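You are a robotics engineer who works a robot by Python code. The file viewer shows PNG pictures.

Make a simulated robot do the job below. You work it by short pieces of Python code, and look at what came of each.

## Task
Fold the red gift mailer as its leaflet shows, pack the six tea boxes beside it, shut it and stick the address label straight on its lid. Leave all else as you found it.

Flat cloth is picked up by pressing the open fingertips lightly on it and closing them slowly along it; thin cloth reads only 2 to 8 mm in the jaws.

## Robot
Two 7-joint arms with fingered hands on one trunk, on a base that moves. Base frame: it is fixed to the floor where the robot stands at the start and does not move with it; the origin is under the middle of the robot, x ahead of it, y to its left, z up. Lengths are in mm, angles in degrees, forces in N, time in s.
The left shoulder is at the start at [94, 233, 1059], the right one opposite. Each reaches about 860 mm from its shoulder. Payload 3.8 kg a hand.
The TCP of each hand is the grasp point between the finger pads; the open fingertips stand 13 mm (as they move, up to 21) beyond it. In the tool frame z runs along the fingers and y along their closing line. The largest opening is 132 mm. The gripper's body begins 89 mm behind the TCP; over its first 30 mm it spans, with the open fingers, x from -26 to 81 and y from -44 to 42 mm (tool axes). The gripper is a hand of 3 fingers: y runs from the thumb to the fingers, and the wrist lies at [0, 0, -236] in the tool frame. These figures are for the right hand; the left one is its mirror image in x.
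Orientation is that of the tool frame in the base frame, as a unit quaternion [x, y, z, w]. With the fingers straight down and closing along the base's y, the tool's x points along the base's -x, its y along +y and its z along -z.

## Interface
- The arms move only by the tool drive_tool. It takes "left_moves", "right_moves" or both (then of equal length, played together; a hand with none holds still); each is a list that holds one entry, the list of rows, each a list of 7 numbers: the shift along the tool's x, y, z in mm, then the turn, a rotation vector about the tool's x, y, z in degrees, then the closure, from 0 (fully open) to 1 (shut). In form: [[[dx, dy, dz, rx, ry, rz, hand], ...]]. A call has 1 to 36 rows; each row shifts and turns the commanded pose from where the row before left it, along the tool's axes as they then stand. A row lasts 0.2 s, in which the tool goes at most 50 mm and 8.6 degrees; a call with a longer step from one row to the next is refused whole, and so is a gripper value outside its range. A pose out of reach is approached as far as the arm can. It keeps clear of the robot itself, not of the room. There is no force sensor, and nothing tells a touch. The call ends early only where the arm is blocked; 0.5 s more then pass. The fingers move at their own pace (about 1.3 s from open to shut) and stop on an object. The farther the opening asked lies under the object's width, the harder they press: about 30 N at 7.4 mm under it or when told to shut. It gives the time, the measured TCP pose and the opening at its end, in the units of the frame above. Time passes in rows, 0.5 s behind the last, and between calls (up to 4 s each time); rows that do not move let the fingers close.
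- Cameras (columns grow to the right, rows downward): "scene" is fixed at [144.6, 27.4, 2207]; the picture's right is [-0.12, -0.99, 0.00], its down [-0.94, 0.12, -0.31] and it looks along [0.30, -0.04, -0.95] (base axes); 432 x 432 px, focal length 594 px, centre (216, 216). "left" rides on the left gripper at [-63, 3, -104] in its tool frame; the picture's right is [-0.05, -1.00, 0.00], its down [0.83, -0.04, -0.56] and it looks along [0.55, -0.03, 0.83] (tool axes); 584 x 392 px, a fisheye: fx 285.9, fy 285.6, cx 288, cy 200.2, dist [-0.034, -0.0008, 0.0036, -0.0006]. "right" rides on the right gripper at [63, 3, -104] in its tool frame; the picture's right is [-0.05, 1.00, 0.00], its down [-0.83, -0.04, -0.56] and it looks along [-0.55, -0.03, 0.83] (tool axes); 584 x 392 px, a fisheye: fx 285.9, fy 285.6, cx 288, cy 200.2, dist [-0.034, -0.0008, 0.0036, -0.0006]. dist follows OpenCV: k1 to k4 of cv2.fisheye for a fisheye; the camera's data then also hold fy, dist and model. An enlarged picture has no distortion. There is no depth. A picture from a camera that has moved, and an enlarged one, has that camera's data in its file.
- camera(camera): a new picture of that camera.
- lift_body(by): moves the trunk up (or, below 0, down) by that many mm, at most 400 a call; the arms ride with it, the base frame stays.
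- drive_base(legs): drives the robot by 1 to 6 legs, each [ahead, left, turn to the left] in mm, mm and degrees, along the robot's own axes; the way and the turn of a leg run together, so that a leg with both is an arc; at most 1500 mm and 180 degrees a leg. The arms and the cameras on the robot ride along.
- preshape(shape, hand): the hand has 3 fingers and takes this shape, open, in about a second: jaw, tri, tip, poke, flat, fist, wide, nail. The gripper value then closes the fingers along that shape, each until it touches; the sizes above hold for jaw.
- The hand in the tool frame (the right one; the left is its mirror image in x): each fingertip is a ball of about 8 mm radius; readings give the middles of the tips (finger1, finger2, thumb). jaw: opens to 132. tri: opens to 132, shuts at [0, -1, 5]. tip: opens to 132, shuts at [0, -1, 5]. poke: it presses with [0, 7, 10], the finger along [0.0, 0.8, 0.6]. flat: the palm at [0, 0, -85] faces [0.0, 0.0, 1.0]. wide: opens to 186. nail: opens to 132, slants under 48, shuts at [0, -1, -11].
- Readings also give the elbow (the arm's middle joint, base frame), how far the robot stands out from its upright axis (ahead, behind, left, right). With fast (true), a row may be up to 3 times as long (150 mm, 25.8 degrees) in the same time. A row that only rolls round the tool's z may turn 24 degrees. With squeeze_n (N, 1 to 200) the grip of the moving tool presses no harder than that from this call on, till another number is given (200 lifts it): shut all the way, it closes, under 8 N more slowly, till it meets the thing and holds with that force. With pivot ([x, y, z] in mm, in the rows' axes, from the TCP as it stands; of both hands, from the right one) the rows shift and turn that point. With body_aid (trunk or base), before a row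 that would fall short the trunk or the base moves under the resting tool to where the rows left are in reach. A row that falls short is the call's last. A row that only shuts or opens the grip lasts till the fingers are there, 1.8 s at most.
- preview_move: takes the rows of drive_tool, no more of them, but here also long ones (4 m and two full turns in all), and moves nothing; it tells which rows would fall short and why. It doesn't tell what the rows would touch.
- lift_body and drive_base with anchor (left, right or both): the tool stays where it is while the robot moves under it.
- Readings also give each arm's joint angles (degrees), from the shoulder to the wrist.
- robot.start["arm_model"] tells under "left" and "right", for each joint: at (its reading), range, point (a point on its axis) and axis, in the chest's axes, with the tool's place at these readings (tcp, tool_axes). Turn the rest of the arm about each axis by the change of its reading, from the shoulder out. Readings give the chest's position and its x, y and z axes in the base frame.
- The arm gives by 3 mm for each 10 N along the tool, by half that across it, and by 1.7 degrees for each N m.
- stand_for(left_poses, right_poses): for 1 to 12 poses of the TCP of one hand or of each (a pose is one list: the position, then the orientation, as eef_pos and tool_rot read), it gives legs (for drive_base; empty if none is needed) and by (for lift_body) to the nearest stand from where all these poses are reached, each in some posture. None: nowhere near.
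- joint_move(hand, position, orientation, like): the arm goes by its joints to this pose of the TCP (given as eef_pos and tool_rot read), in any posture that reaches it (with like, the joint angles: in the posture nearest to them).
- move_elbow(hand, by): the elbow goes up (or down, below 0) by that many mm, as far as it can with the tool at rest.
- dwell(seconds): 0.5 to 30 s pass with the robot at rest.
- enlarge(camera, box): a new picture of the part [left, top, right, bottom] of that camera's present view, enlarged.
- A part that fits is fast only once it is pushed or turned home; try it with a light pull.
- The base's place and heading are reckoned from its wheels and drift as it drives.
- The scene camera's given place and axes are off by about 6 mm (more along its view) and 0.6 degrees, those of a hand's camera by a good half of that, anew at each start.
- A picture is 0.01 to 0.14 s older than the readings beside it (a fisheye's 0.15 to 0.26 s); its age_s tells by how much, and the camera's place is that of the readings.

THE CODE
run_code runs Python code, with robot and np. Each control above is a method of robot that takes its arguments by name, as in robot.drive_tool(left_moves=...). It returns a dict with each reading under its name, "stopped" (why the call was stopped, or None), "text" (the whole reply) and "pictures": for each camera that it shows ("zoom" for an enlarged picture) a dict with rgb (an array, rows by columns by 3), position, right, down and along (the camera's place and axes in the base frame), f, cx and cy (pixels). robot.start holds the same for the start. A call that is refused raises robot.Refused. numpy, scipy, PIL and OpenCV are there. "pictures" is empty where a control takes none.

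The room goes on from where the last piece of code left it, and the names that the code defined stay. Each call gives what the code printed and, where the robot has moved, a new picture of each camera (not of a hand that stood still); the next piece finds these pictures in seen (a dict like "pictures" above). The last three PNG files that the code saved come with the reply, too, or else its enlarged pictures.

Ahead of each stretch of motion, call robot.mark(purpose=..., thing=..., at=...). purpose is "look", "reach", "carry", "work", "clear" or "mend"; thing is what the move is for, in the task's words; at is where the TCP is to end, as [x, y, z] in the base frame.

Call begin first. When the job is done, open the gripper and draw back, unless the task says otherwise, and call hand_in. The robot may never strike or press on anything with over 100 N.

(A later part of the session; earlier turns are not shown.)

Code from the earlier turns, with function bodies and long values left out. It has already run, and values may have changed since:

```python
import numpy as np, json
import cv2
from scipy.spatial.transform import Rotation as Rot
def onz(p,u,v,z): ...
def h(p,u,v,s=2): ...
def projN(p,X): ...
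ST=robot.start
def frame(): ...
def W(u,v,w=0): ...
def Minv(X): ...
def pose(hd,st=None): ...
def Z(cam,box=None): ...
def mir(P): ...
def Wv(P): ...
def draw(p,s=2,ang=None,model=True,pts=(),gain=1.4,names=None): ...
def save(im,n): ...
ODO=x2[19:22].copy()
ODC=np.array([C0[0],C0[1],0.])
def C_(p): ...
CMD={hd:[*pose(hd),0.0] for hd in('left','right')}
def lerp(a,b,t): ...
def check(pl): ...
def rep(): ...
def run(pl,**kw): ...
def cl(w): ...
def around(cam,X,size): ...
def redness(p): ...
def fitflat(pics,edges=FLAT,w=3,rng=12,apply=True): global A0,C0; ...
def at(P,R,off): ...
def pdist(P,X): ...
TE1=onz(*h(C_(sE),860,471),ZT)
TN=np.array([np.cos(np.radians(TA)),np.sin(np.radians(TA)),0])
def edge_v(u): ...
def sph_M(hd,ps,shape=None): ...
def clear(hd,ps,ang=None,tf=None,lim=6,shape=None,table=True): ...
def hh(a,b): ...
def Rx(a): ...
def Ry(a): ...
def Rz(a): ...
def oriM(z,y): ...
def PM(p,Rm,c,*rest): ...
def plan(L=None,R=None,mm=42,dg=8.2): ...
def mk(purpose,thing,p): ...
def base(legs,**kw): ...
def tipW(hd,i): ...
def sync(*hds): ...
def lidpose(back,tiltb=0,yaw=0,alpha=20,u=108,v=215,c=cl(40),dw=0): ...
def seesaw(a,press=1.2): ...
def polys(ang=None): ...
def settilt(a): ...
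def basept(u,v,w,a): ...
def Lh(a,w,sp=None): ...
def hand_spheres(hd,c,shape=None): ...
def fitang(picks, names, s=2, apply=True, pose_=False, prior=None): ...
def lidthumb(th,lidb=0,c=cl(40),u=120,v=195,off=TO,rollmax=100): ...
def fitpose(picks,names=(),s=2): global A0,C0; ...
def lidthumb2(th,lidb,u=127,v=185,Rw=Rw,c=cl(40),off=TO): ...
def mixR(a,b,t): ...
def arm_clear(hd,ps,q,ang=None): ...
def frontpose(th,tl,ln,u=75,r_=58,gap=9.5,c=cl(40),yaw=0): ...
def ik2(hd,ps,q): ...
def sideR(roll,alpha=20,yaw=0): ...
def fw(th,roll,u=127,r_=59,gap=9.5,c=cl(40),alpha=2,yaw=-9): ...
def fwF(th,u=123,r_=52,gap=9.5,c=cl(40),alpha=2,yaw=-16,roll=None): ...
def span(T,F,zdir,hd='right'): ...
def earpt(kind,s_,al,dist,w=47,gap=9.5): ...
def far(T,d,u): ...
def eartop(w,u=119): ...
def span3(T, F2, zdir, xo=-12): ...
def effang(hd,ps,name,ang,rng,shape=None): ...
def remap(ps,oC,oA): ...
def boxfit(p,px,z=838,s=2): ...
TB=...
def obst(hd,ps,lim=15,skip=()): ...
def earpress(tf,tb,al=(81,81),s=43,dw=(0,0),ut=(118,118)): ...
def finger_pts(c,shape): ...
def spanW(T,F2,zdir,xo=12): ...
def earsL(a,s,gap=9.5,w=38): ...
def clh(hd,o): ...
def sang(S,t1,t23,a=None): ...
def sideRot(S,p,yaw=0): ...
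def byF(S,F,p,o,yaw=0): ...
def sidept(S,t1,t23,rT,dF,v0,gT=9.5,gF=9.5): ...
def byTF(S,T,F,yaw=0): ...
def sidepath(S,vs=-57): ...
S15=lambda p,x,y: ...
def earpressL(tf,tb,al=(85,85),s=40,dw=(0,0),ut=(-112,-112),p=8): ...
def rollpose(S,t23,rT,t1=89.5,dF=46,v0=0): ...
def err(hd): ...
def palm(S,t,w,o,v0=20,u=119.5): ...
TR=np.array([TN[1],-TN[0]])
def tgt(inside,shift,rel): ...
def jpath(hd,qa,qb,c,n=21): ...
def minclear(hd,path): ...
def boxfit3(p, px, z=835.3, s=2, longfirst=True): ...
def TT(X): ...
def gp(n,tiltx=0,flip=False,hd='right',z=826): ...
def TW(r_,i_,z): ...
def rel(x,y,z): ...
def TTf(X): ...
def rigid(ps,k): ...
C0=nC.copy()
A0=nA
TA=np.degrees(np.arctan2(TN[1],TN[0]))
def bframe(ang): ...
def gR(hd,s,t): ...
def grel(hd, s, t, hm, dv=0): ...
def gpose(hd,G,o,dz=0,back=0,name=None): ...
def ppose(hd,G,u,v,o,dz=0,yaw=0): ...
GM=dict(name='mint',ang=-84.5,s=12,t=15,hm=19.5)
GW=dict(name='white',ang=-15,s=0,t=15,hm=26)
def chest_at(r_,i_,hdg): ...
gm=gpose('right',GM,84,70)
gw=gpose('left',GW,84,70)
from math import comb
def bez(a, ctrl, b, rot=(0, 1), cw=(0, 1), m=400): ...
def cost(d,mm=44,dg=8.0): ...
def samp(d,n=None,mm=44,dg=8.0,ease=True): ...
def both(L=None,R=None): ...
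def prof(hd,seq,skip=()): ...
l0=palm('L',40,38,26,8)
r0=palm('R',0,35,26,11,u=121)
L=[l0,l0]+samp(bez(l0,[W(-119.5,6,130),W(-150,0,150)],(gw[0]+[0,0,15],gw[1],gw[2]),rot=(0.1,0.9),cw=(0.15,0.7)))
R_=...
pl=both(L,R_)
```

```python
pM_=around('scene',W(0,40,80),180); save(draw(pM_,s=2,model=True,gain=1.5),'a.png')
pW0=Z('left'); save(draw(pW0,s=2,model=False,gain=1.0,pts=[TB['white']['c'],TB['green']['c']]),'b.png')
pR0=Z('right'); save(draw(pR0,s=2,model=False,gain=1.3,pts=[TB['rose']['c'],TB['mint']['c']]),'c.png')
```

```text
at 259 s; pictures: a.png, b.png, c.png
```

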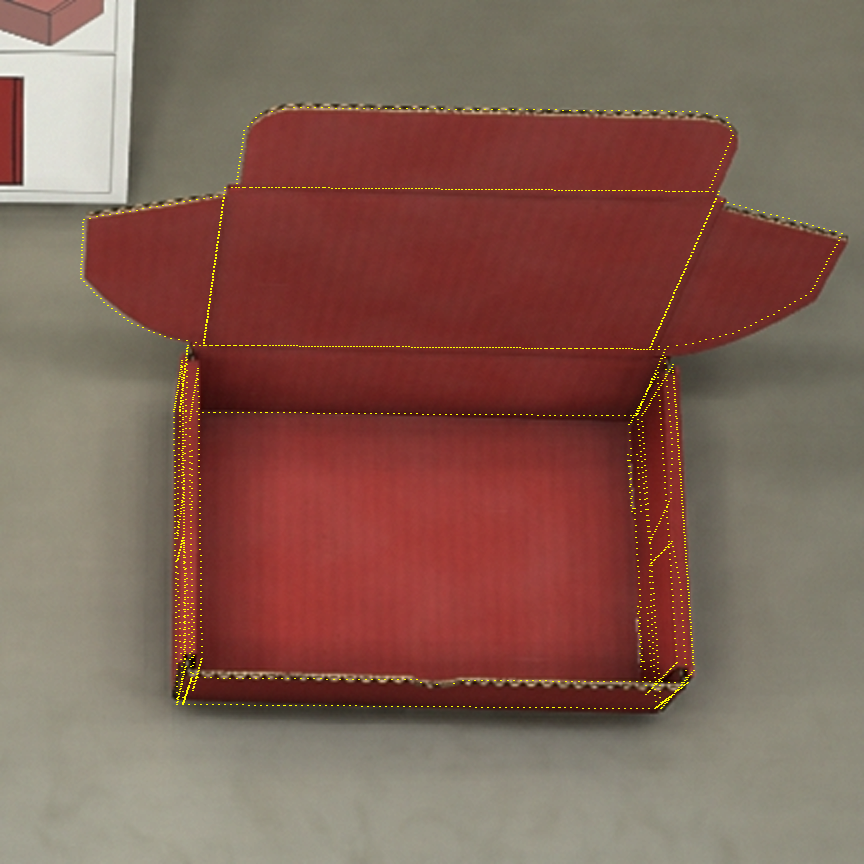

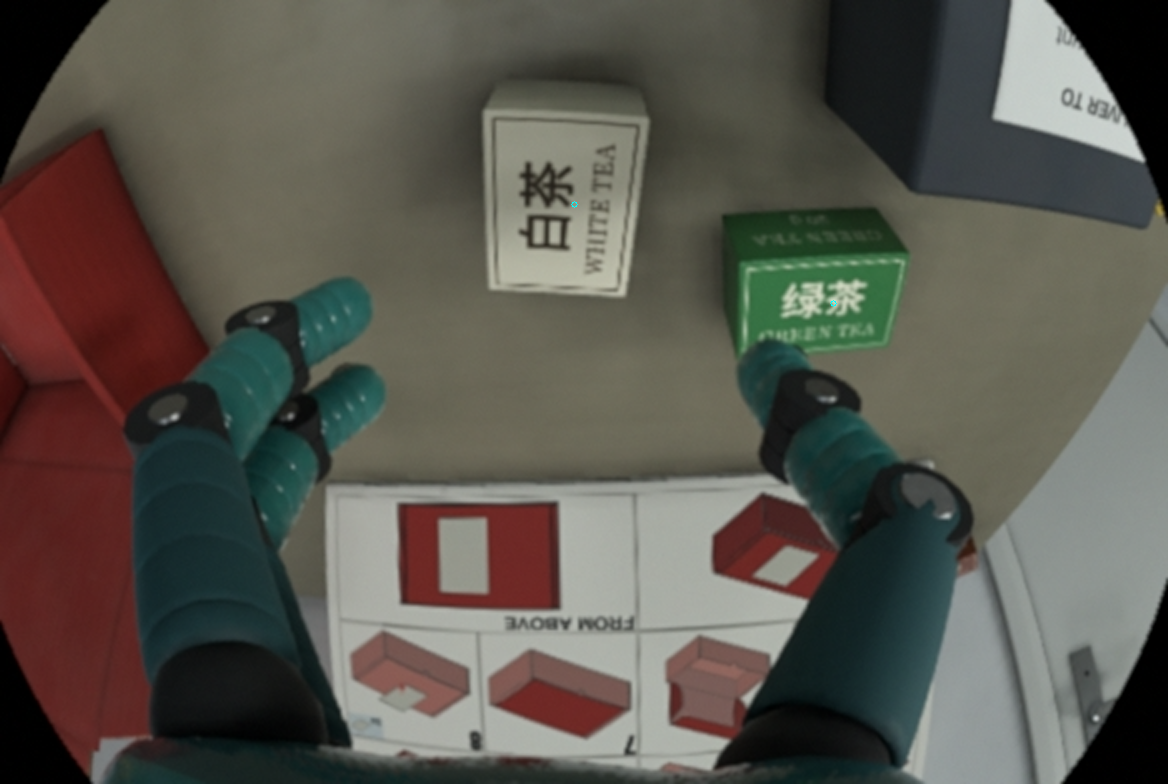

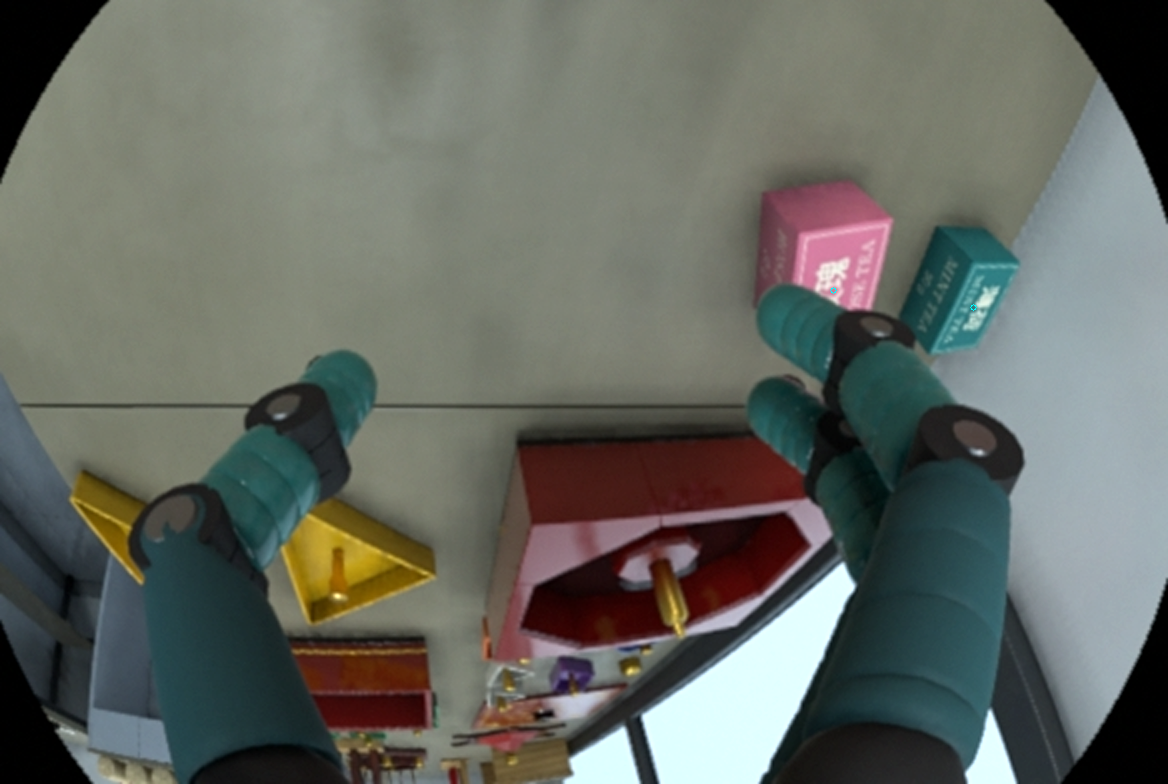

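```python
q=C_(pR0)
print('red base',[TTf(onz(*h(q,*px),800)).round().tolist() for px in [(520,441),(750,432),(20,405),(750,405),(1098,78),(940,360)]])
print('red top',[TTf(onz(*h(q,*px),860)).round().tolist() for px in [(533,522),(830,500)]])
print('mint',boxfit(pR0,[(976,265),(1019,262),(977,345),(930,353)],835.3),TB['mint'])
print('white',boxfit(pW0,[(484,108),(650,117),(626,296),(488,289)],835.3),TB['white'])
pL_=Z('scene',[0,60,130,190]); save(draw(pL_,s=2,model=False,gain=1.3),'a.png')
save(draw(Z('right',[440,20,584,200]),s=2,model=False,gain=1.3),'b.png')
```

```text
red base [[481.0, 323.0], [480.0, 480.0], [448.0, -0.0], [452.0, 466.0], [152.0, 626.0], [404.0, 628.0]]
red top [[473.0, 319.0], [482.0, 522.0]]
mint {'c': array([ 904.3, -602.1,  835.3]), 'ang': np.float64(-84.8), 'L': np.float64(67.7), 'Wd': np.float64(46.4)} {'c': array([ 901.1, -602.1,  835.3]), 'ang': np.float64(-84.5), 'L': np.float64(69.9), 'Wd': np.float64(49.2)}
white {'c': array([603.3,  97.5, 835.3]), 'ang': np.float64(-15.6), 'L': np.float64(70.9), 'Wd': np.float64(50.6)} {'c': array([602.7, 102.1, 835.3]), 'ang': np.float64(-15.3), 'L': np.float64(69.4), 'Wd': np.float64(50.2)}
at 259 s; pictures: a.png, b.png
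```

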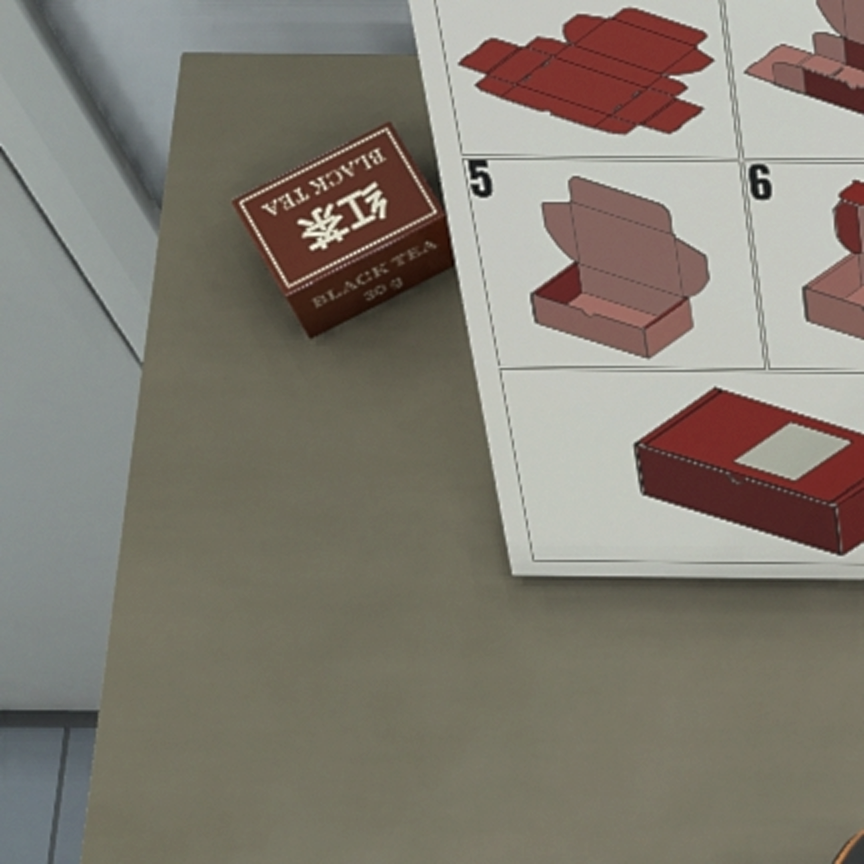

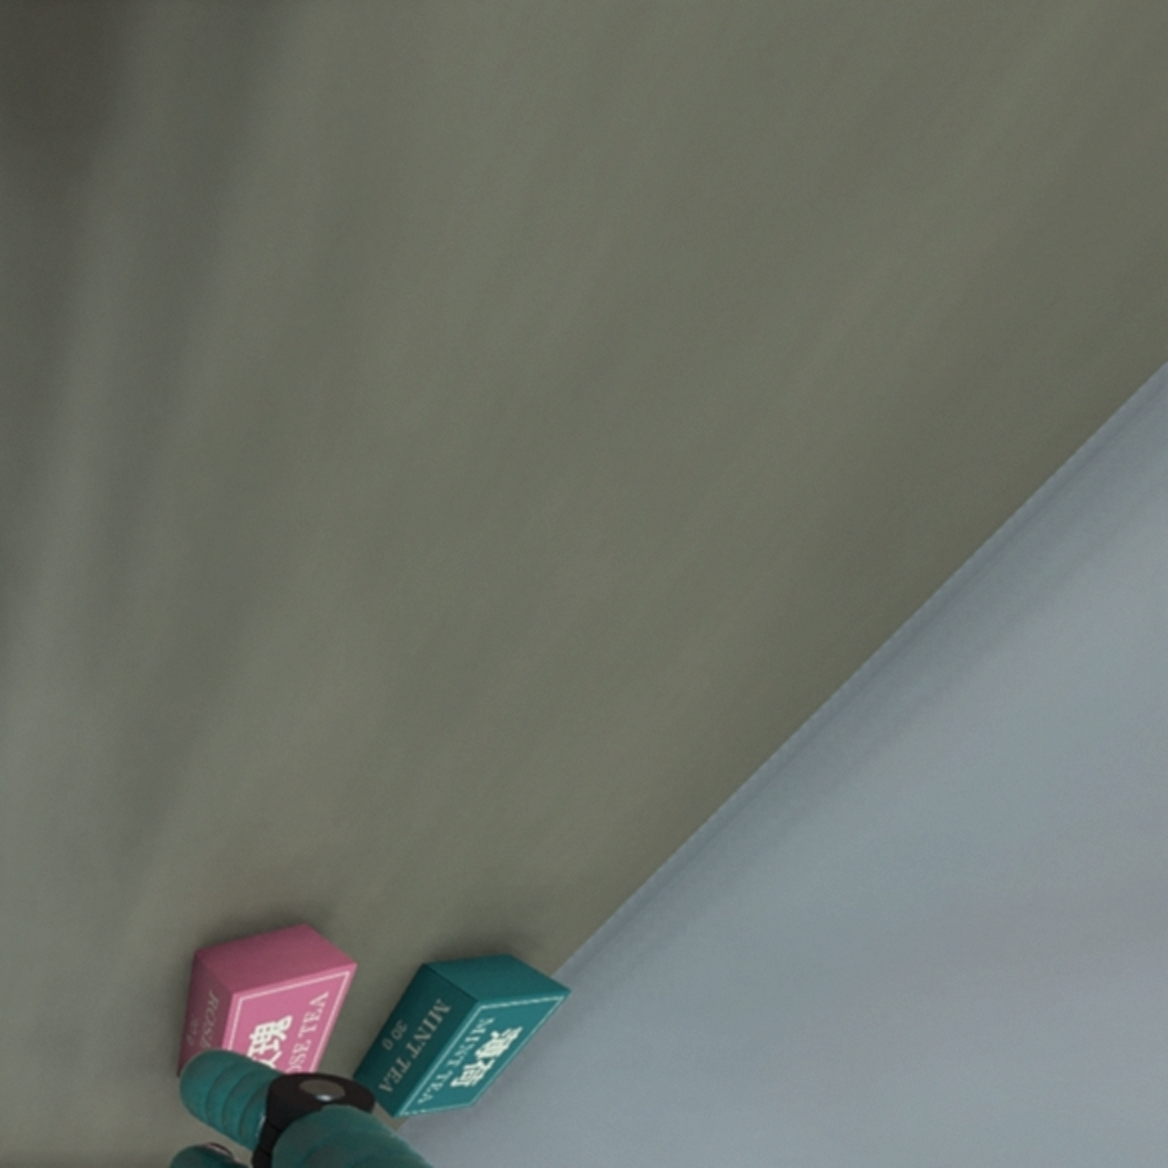

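```python
print('door',TTf(onz(*h(C_(pL_),50,727),0)).round())
TB['white'].update(boxfit(pW0,[(484,108),(650,117),(626,296),(488,289)],835.3))
def leg_to(r_,i_,hdg):
    b=np.array(ST['robot x, y, heading']); th=TA+hdg-b[2]; d=Rz(-b[2]-th/2)@(TW(r_,i_,0)*[1,1,0]-[b[0],b[1],0]); k=np.sinc(np.radians(th/2)/np.pi)
    return [round(float(d[0]/k),1),round(float(d[1]/k),1),round(float(th),1)]
lg=leg_to(90,-240,15); print(lg)
mk('reach','mint tea box',gm[0])
r=base([lg],anchor='both'); print(TTf(np.array(ST['robot x, y, heading'])),ST['robot x, y, heading']); rep()
```

```text
door [-1044.   653.]
[172.4, -57.1, 14.8]
base [ 136.1 -260.7    7.9] t 262.9
[  87.22731223 -239.87701898] [136.1, -260.7, 7.9]
left M [-337.7   -8.8  115.4] err [-1.5 -0.5  0.1] rot [ 0.2 -0.1 -0.1] w 81.9 q [115.  96. -75. 116.  99. -76. -66.]
   tips [[-289.1, -26.1, 107.8], [-287.2, -3.2, 112.4], [-388.2, -0.7, 110.9]] tool [[-11.8, 50.5, 4.7], [11.6, 49.1, 6.3], [-0.4, -51.2, 4.5]]
right M [304.  103.6 124.7] err [-1.  -1.4 -0.3] rot [ 0.1  0.5 -0. ] w 81.2 q [138.  98. -98. 127.  90. -91.  56.]
   tips [[280.8, 148.7, 127.4], [303.7, 153.1, 132.0], [318.2, 56.2, 110.7]] tool [[11.7, 49.2, 4.6], [-12.0, 48.2, 5.9], [0.1, -51.3, 3.7]]
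at 263 s; pictures: scene
```

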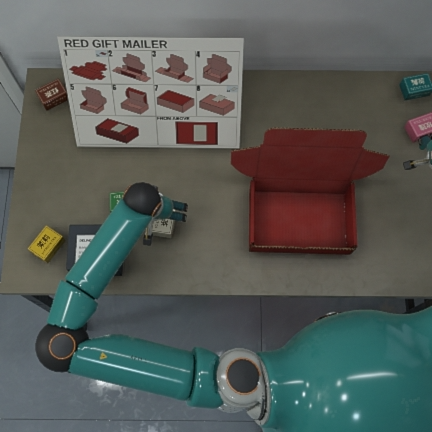

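```python
def track(p0,p1,pxz,s=2):
    g0=cv2.cvtColor(p0['rgb'],cv2.COLOR_RGB2GRAY); g1=cv2.cvtColor(p1['rgb'],cv2.COLOR_RGB2GRAY)
    a=np.array([[(u+.5)/s-.5,(v+.5)/s-.5] for u,v,z in pxz],np.float32)
    b,st,e=cv2.calcOpticalFlowPyrLK(g0,g1,a,None,winSize=(15,15),maxLevel=2)
    q0,q1=C_(p0),C_(p1)
    return np.array([onz(q0,*x,z[2]) for x,z in zip(a,pxz)]),np.array([onz(q1,*x,z[2]) for x,z in zip(b,pxz)])
def rigid2(A,B):
    ca,cb=A.mean(0)[:2],B.mean(0)[:2]; a=A[:,:2]-ca; b=B[:,:2]-cb
    th=np.degrees(np.arctan2((a[:,0]*b[:,1]-a[:,1]*b[:,0]).sum(),(a*b).sum())); R2=Rz(th)[:2,:2]
    return th,cb-R2@ca,(a@R2.T-b)
def shift_world(th,t):
    global C0,A0,TE1,TN,TR,TA,ODO
    R2=Rz(th)[:2,:2]; C0=R2@C0+t; A0=A0+th; TE1=np.append(R2@TE1[:2]+t,800); TN=Rz(th)@TN; TR=R2@TR; TA+=th
    for b in TB.values(): b['c']=np.append(R2@b['c'][:2]+t,b['c'][2]); b['ang']+=th
    o=R2@(ODC[:2]+ODO[:2])+t-ODC[:2]; ODO=np.array([o[0],o[1],ODO[2]+th])
pW1=Z('left'); pR1=Z('right')
A1,B1=track(pW0,pW1,[(484,108,835),(650,117,835),(626,296,835),(488,289,835),(545,205,835),(905,255,835),(825,298,835),(995,120,877)])
A2,B2=track(pR0,pR1,[(890,220,835),(800,237,835),(1017,262,835),(977,310,835),(763,193,800),(520,441,800),(436,575,830)])
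print((B1-A1).round(1)[:,:2].tolist()); print((B2-A2).round(1)[:,:2].tolist())
th,t,res=rigid2(np.vstack([A1,A2]),np.vstack([B1,B2])); print(th,t,res.round(1).tolist())
```

```text
[[-0.2, 1.5], [-0.0, 1.3], [-0.5, 1.4], [-0.4, 1.7], [-0.3, 1.4], [-0.4, 1.3], [-0.4, 1.3], [-0.2, 1.1]]
[[-4.3, 0.4], [-3.9, 0.1], [-4.4, 1.2], [-4.4, 1.5], [-4.2, 0.3], [-2.9, -0.1], [-1.9, 0.3]]
-0.2133204693278775 [-1.06267777  3.51155706] [[-0.5, -0.1], [-0.5, 0.0], [-0.1, -0.3], [-0.5, -0.5], [-0.4, -0.1], [0.2, -0.2], [-0.0, -0.2], [-0.0, 0.4], [1.1, 0.1], [0.7, 0.6], [1.2, -1.1], [1.1, -1.4], [1.0, 0.5], [-0.9, 1.3], [-2.3, 1.0]]
at 263 s; pictures: none, as the robot has not moved
```

```python
shift_world(-0.18,np.array([-0.9,3.2]))
sync('right')
gm=gpose('right',GM,76,55)
R_=samp(bez(CMD['right'],[gm[0]+[-60,0,45]],gm)); pl=both(R=R_); check(pl); print(prof('right',R_))
mk('reach','mint tea box',gpose('right',GM,76)[0])
r=run(pl)
```

```text
right 8 rows; ik err 0.0 margin 21 q [117.  63. -87.  48.  86. -81.  13.] elbow [380.  34. 302.]
every row is in reach
right fingertips at the last pose, as now bent (base frame): [[943.0, -584.0, 880.0], [946.0, -607.0, 886.0], [847.0, -610.0, 864.0]]
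[30, 39, 60, 60, 52, 44, 38, 26]
t 264.9
left M [-334.1   -7.9  114.5] err [ 0.8 -0.3 -0.8] rot [ 0.1  0.1 -0.1] w 81.9 q [115.  96. -76. 116.  99. -76. -66.]
   tips [[-285.5, -25.0, 106.8], [-283.6, -2.1, 111.4], [-384.6, 0.1, 110.1]] tool [[-11.8, 50.5, 4.7], [11.6, 49.1, 6.3], [-0.4, -51.2, 4.5]]
right M [326.8 373.5  78.3] err [ 2.2 -2.1 -0.5] rot [-0.1  0.2  0.2] w 76.5 q [ 123.   64. -101.   50.   95.  -76.   13.]
   tips [[303.9, 415.3, 79.8], [326.5, 420.3, 85.1], [340.5, 329.9, 65.2]] tool [[12.2, 45.9, 4.8], [-11.5, 45.6, 5.5], [-0.2, -47.4, 3.9]]
at 265 s; pictures: scene, right
```

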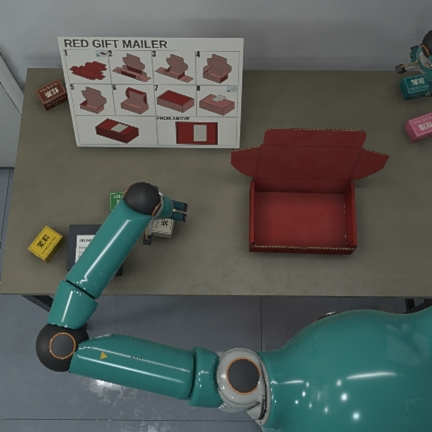

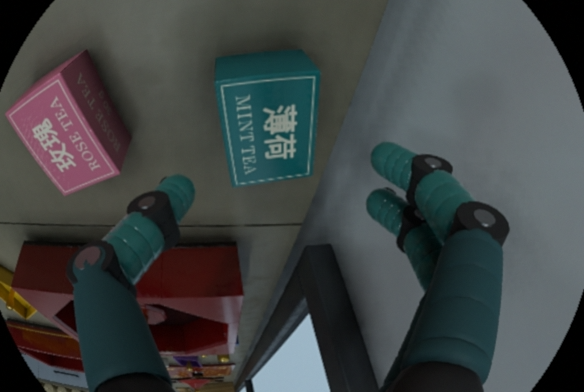

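```python
def drawbox(im,p,names,s=2):
    q=C_(p)
    for n in names:
        b=TB[n]; F=bframe(b['ang']); c=np.array([b['c'][0],b['c'][1],b['c'][2]])
        P=np.array([[25,35,0],[-25,35,0],[-25,-35,0],[25,-35,0]])@F.T+c
        for a_,b_ in zip(P,np.roll(P,-1,0)):
            for x_,y_ in (projN(q,a_+np.linspace(0,1,25)[:,None]*(b_-a_))+.5)*s-.5:
                if np.isfinite(x_) and 0<=x_<im.shape[1]-1 and 0<=y_<im.shape[0]-1: im[int(round(y_)),int(round(x_))]=(255,255,0)
    return im
p1=Z('right'); save(drawbox(draw(p1,s=2,model=False,gain=1.4),p1,['mint','rose']),'a.png')
```

```text
at 265 s; pictures: a.png
```

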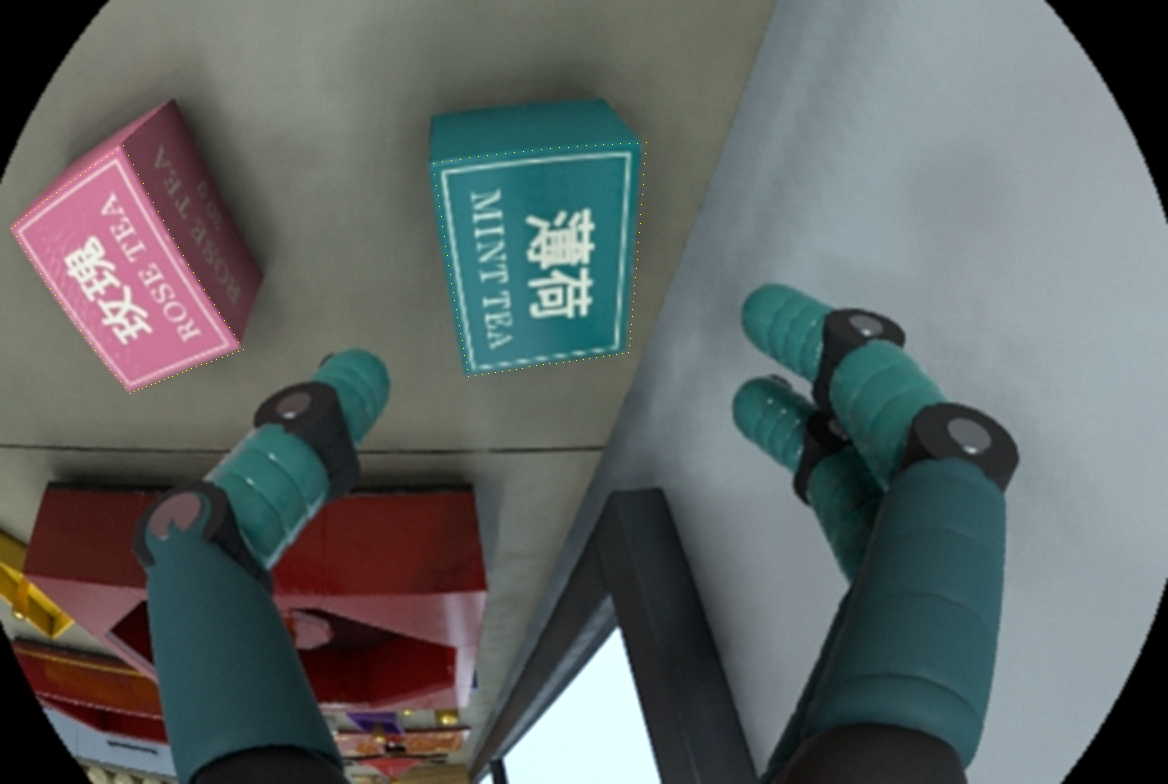

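```python
TB['mint'].update(boxfit(p1,[(430,164),(641,143),(628,352),(468,377)],835.3)); print(TB['mint'])
print(boxfit(p1,[(13,230),(122,147),(240,347),(131,391)],835.3),TB['rose'])
TB['rose'].update(boxfit(p1,[(13,230),(122,147),(240,347),(131,391)],835.3))
GM['hm']=20.5
sync('right')
g=gpose('right',GM,66)
pl=plan(R=[gpose('right',GM,66,20),gpose('right',GM,66,0)+(None,2),(g[0],g[1],1.0)])
print(prof('right',pl['right'][:-1]))
r=run(pl,squeeze_n=12)
```

```text
{'c': array([ 897.8, -602. ,  835.3]), 'ang': np.float64(-84.2), 'L': np.float64(70.0), 'Wd': np.float64(49.8)}
{'c': array([ 777.8, -590.9,  835.3]), 'ang': np.float64(-76.0), 'L': np.float64(68.7), 'Wd': np.float64(48.8)} {'c': array([ 777.83727058, -590.94940327,  835.3       ]), 'ang': np.float64(-76.38000000000001), 'L': np.float64(66.9), 'Wd': np.float64(49.3)}
[8, 7, 7]
t 267.3
left M [-334.1   -8.   114.7] err [ 0.8 -0.4 -0.6] rot [ 0.1 -0.1 -0.1] w 81.9 q [115.  96. -76. 116. 100. -76. -66.]
   tips [[-285.6, -25.2, 107.1], [-283.7, -2.2, 111.7], [-384.7, -0.0, 110.2]] tool [[-11.8, 50.5, 4.7], [11.6, 49.1, 6.3], [-0.4, -51.2, 4.5]]
right M [324.9 376.5  24.1] err [-0.   1.4 -0.7] rot [-0.1 -0.2  0.1] w 46.3 q [ 118.   62. -100.   50.   93.  -71.   15.]
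   tips [[305.6, 403.7, 22.3], [328.9, 409.1, 28.8], [334.3, 347.4, 13.6]] tool [[12.6, 30.6, 4.8], [-12.2, 30.5, 4.8], [0.3, -32.0, 4.3]]
at 267 s; pictures: scene, right
```

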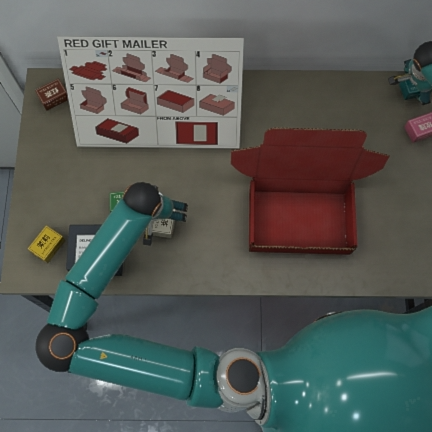

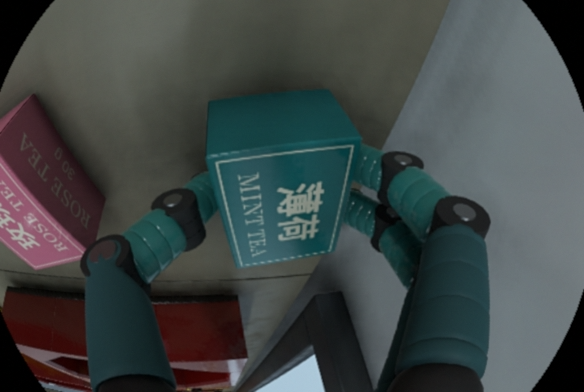

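```python
p1=Z('right'); save(drawbox(draw(p1,s=2,model=False,gain=1.4),p1,['mint','rose']),'a.png')
```

```text
at 267 s; pictures: a.png
```

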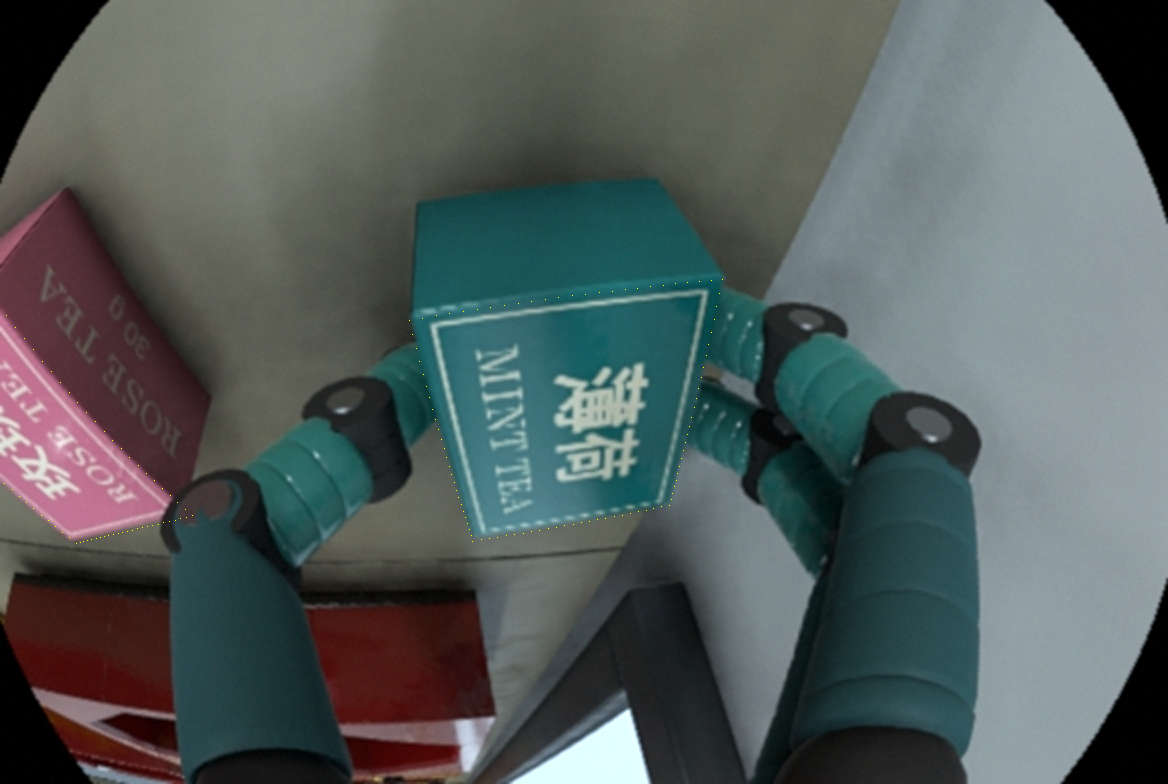

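```python
HELD={}
def grab(hd,G):
    b=TB[G['name']]; a=b['ang']; a=a+180*np.round((G['ang']-a)/180); F=bframe(a); p,R=pose(hd); c=np.array([b['c'][0],b['c'][1],800.])
    HELD[hd]=dict(name=G['name'],p=F.T@(p-c),R=F.T@R); print('in box frame',HELD[hd]['p'].round(1),'planned',grel(hd,G['s'],G['t'],G['hm'],G.get('dv',0))[0].round(1))
def put(hd,u,v,dz=0,o=None,yaw=0):
    H=HELD[hd]; F=frame()@Rz(yaw); return (W(u,v,3+dz)+F@H['p'],F@H['R'],1.0 if o is None else clh(hd,o))
BP=np.array([[x,y,z] for x in(-25,0,25) for y in(-35,-17,0,17,35) for z in(0,17,35.3) if abs(x)==25 or abs(y)==35 or z==0],float)
def heldpts(hd,ps): H=HELD[hd]; return ps[0]+(BP-H['p'])@H['R']@ps[1].T
def heldclear(hd,ps):
    X=heldpts(hd,ps); XM=(X-W(0,0,0))@frame(); m=min(pdist(P,XM).min()-1.5 for n,P in polys().items() if n!='base' and not n.startswith('slot'))
    for n,b in TB.items():
        if n==HELD[hd]['name']: continue
        Y=(X-[b['c'][0],b['c'][1],b['c'][2]-17.6])@Rz(b['ang']); m=min(m,np.linalg.norm(np.maximum(abs(Y)-[35,25,17.6],0),axis=1).min())
    return m
def profH(hd,seq):
    ss=[(s[0],s[1],clh(hd,48)) for s in seq]
    return list(zip(prof(hd,ss,(HELD[hd]['name'],)),[round(min(60,heldclear(hd,s))) for s in seq]))
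def armprof(hd,seq):
    q=ST[hd+'_joint angles']; o=[]
    for s in seq:
        q,e,m,d=arm_clear(hd,s,q); o.append(d[0])
    return o
sync('right'); grab('right',GM)
e=put('right',-60,34,92); a=CMD['right']
R_=samp(bez(a,[a[0]+[0,0,130],W(345,150,130),W(330,-90,135),W(60,5,125)],e,rot=(0.15,0.8))); pl=both(R=R_); check(pl); print(profH('right',R_)); print(armprof('right',R_))
```

```text
in box frame [-0.4 -0.9 24.1] planned [ 0.9 -1.1 24.8]
right 18 rows; ik err 0.0 margin 0 q [130.  47. -78. 112.  88. -81.  18.] elbow [280.  37. 348.]
every row is in reach
right fingertips at the last pose, as now bent (base frame): [[599.0, -141.0, 917.0], [622.0, -144.0, 923.0], [606.0, -204.0, 909.0]]
[(33, 60), (38, 44), (44, 42), (57, 54), (60, 60), (60, 60), (59, 60), (60, 60), (40, 59), (30, 53), (36, 31), (43, 30), (44, 27), (31, 26), (48, 44), (55, 36), (45, 26), (39, 21)]
[140, 158, 164, 159, 148, 143, 145, 151, 159, 166, 165, 157, 144, 130, 115, 98, 83, 75]
at 267 s; pictures: scene
```

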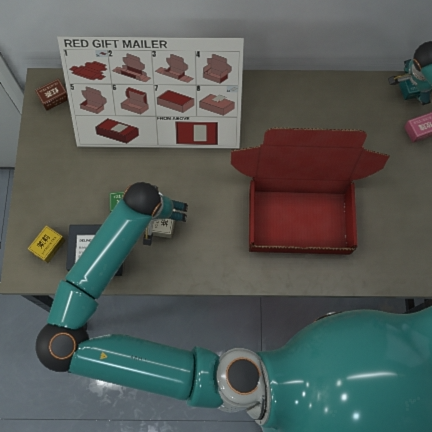

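```python
mk('carry','mint tea box',put('right',-60,41)[0])
r=run(pl,squeeze_n=12)
```

```text
t 272.4
left M [-334.1   -8.1  114.7] err [ 0.8 -0.5 -0.6] rot [ 0.1  0.1 -0.1] w 81.9 q [115.  96. -76. 116.  99. -76. -66.]
   tips [[-285.6, -25.2, 107.0], [-283.7, -2.3, 111.6], [-384.7, -0.1, 110.3]] tool [[-11.8, 50.5, 4.7], [11.6, 49.1, 6.3], [-0.4, -51.2, 4.5]]
right M [-62.7  34.  118.6] err [-2.3  0.8 -0.5] rot [ 0.   0.1 -0. ] w 45.6 q [ 149.   47. -102.  112.   98.  -62.   17.]
   tips [[-93.6, 21.4, 116.9], [-93.5, 45.3, 123.4], [-32.3, 36.6, 108.0]] tool [[12.6, 30.6, 4.8], [-12.2, 30.5, 4.8], [0.3, -32.0, 4.3]]
at 272 s; pictures: scene, right
```

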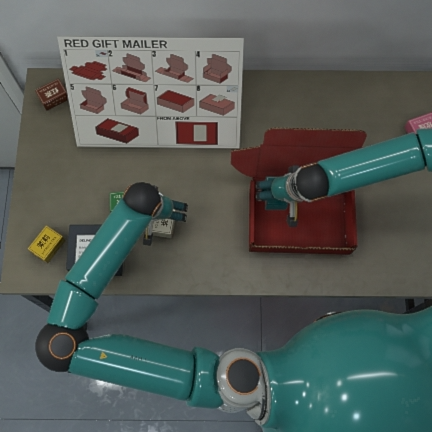

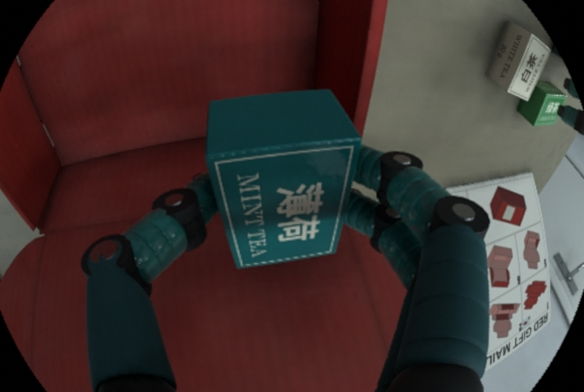

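```python
def drawheld(im,p,hd,s=2):
    H=HELD[hd]; pp,RR=pose(hd); q=C_(p); P=pp+(np.array([[25,35,35.3],[-25,35,35.3],[-25,-35,35.3],[25,-35,35.3]])-H['p'])@H['R']@RR.T
    for a_,b_ in zip(P,np.roll(P,-1,0)):
        for x_,y_ in (projN(q,a_+np.linspace(0,1,25)[:,None]*(b_-a_))+.5)*s-.5:
            if np.isfinite(x_) and 0<=x_<im.shape[1]-1 and 0<=y_<im.shape[0]-1: cv2.circle(im,(int(round(x_)),int(round(y_))),1,(0,255,255),-1)
    return im
def inner(im,p,s=2):
    q=C_(p)
    for P in([[114.5,78.5,3],[-114.5,78.5,3],[-114.5,-78.5,3],[114.5,-78.5,3]],[[114.5,76,75],[114.5,-76,75]],[[-114.5,76,75],[-114.5,-76,75]]):
        P=Wv(P)
        for a_,b_ in zip(P,np.roll(P,-1,0)):
            for x_,y_ in (projN(q,a_+np.linspace(0,1,50)[:,None]*(b_-a_))+.5)*s-.5:
                if np.isfinite(x_) and 0<=x_<im.shape[1]-1 and 0<=y_<im.shape[0]-1: cv2.circle(im,(int(round(x_)),int(round(y_))),1,(255,255,0),-1)
    return im
p1=Z('right'); save(inner(drawheld(draw(p1,s=2,model=False,gain=1.6),p1,'right'),p1),'a.png')
```

```text
at 272 s; pictures: a.png
```

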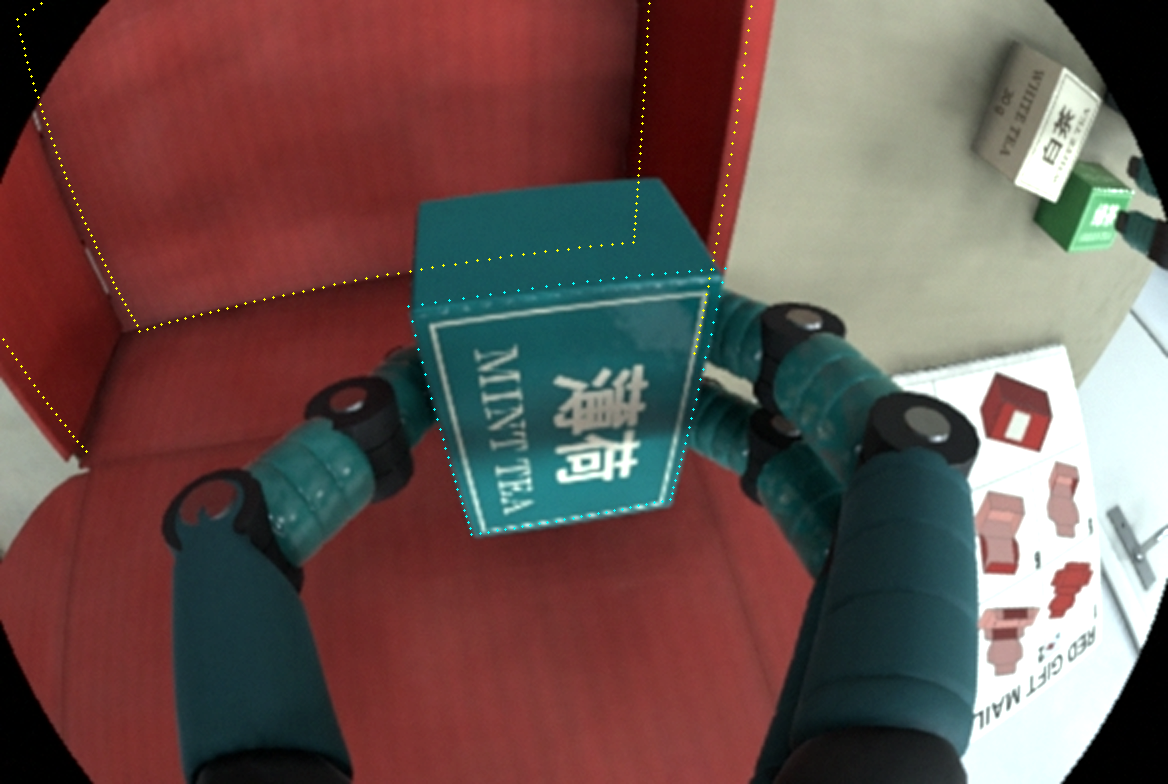

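```python
def MM(p,px,w,s=2): return Minv(onz(*h(C_(p),*px,s=s),800+w)).round(1)
for px,w in [((123,331),3),((108,295),3),((40,130),3),((400,276),3),((639,5),3),((628,170),3),((744,5),76),((712,230),76),((773,5),76),((738,235),76),((75,460),76)]: print(px,MM(p1,px,w))
print(boxfit(p1,[(1060,68),(1101,97),(1060,199),(1016,183)],835.3),TB['white'])
```

```text
(123, 331) [124.1  76.2   3. ]
(108, 295) [121.2  55.    3. ]
(40, 130) [118.9 -29.7   3. ]
(400, 276) [-16.6  80.3   3. ]
(639, 5) [-111.   -23.2    3. ]
(628, 170) [-110.2   43.9    3. ]
(744, 5) [-112.2  -35.9   76. ]
(712, 230) [-112.1   27.6   76. ]
(773, 5) [-119.8  -36.9   76. ]
(738, 235) [-120.5   29.7   76. ]
(75, 460) [123.3  78.6  76. ]
{'c': array([602.6,  99.5, 835.3]), 'ang': np.float64(-11.6), 'L': np.float64(68.1), 'Wd': np.float64(52.5)} {'c': array([602.70332762,  98.80419913, 835.3       ]), 'ang': np.float64(-15.78), 'L': np.float64(70.9), 'Wd': np.float64(50.6)}
at 272 s; pictures: none, as the robot has not moved
```

```python
C0=W(3.5,0)[:2]
sync('right')
GR_=dict(name='rose',ang=-76,s=12,t=12,hm=20.5)
dn=plan(R=[put('right',-59,35,45),put('right',-59,36,10),put('right',-59,41.5,0.3)+(None,2),put('right',-59,41.5,0.3,56)])['right']
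print(profH('right',dn))
r=run({'right':dn},squeeze_n=12)
def placed(hd,u,v,yaw=0): TB[HELD[hd]['name']].update(c=W(u,v,38.3),ang=A0+yaw)
placed('right',-59,41.5)
a=put('right',-59,41.5,0.3,56); e=gpose('right',GR_,70,55)
up=put('right',-55,36,72,56)
d=bez(a,[],up,m=60)+bez(up,[up[0]+[0,0,55],W(120,-30,130),W(330,-70,130),e[0]+[0,0,40]],e,rot=(0.25,0.9),cw=(0.2,0.6))
R_=samp(d); print(prof('right',R_)); pl=both(R=R_); check(pl)
```

```text
[(19, 17), (12, 14), (7, 9), (7, 6), (6, 2), (6, 2)]
t 274.2
left M [-337.6   -8.1  114.7] err [ 0.8 -0.5 -0.6] rot [ 0.1 -0.1 -0.1] w 81.9 q [115.  96. -76. 116.  99. -76. -66.]
   tips [[-289.1, -25.3, 107.1], [-287.2, -2.3, 111.7], [-388.2, -0.1, 110.2]] tool [[-11.8, 50.5, 4.7], [11.6, 49.1, 6.3], [-0.4, -51.2, 4.5]]
right M [-58.8  41.6  27.4] err [0.6 1.  0. ] rot [ 0.   0.3 -0. ] w 54.2 q [ 140.   44. -108.  114.   84.  -55.   26.]
   tips [[-94.2, 29.3, 26.9], [-93.6, 52.0, 32.7], [-24.5, 44.5, 17.0]] tool [[12.0, 35.2, 4.7], [-11.5, 34.5, 5.0], [-0.1, -35.8, 3.4]]
[3, 19, 46, 58, 46, 38, 53, 43, 21, 22, 39, 60, 49, 60, 45, 26]
right 16 rows; ik err 0.0 margin 1 q [112.  87. -80.  94.  85. -81.  26.] elbow [495. -34. 317.]
every row is in reach
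right fingertips at the last pose, as now bent (base frame): [[806.0, -571.0, 881.0], [812.0, -593.0, 886.0], [742.0, -602.0, 870.0]]
at 274 s; pictures: scene, right
```

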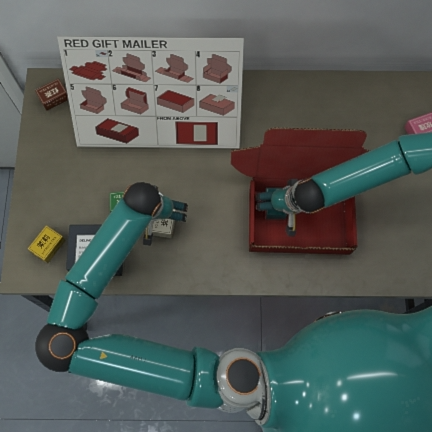

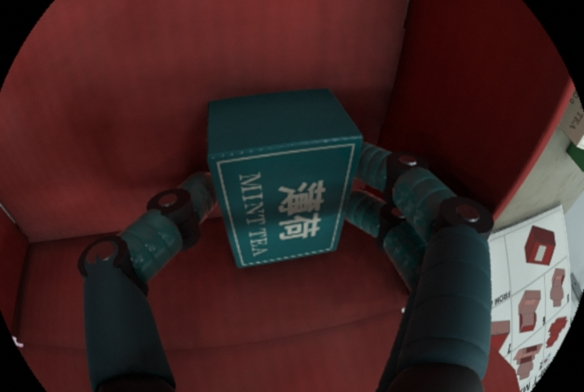

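```python
g=gpose('right',GR_,68)
d=bez(a,[],up,m=60)+bez(up,[up[0]+[0,0,55],W(120,-30,130),W(330,-70,130),e[0]+[0,0,45]],e,rot=(0.25,0.9),cw=(0.2,0.6))+bez(e,[],g,m=60)
R_=samp(d)+[g,(g[0],g[1],1.0)]; print(prof('right',R_[:-1]))
mk('reach','rose tea box',g[0])
r=run(both(R=R_),squeeze_n=12)
```

```text
[3, 20, 47, 58, 45, 39, 51, 40, 18, 23, 45, 56, 50, 59, 36, 10, 8, 8]
t 279.6
left M [-337.6   -8.   114.7] err [ 0.8 -0.4 -0.6] rot [ 0.1 -0.1 -0.1] w 81.9 q [115.  96. -76. 116. 100. -76. -66.]
   tips [[-289.1, -25.2, 107.1], [-287.2, -2.2, 111.7], [-388.2, -0.0, 110.2]] tool [[-11.8, 50.5, 4.7], [11.6, 49.1, 6.3], [-0.4, -51.2, 4.5]]
right M [328.2 253.8  26.9] err [ 2.1 -0.8  2.1] rot [-0.1 -0.2 -0.1] w 47.4 q [ 129.   86. -112.   95.   89.  -65.   29.]
   tips [[306.2, 278.9, 25.3], [327.1, 287.6, 31.3], [341.7, 226.6, 16.7]] tool [[11.5, 30.9, 5.6], [-11.9, 31.6, 4.6], [-0.4, -31.8, 4.1]]
at 280 s; pictures: scene, right
```

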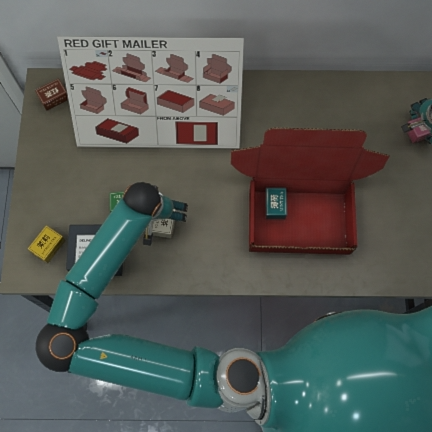

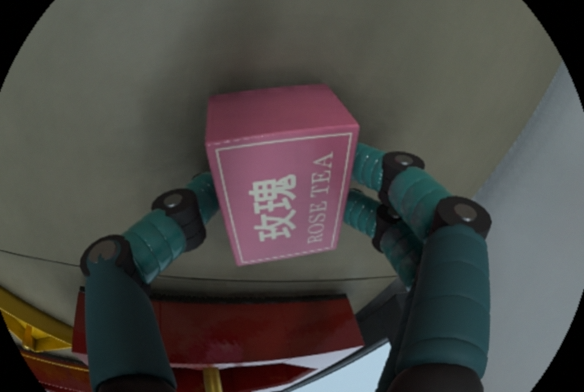

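```python
p1=Z('right'); save(drawbox(draw(p1,s=2,model=False,gain=1.2),p1,['rose']),'a.png')
pM_=around('scene',W(0,0,30),110); save(inner(drawbox(draw(pM_,s=2,model=False,gain=1.5),pM_,['mint']),pM_),'b.png')
```

```text
at 280 s; pictures: a.png, b.png
```

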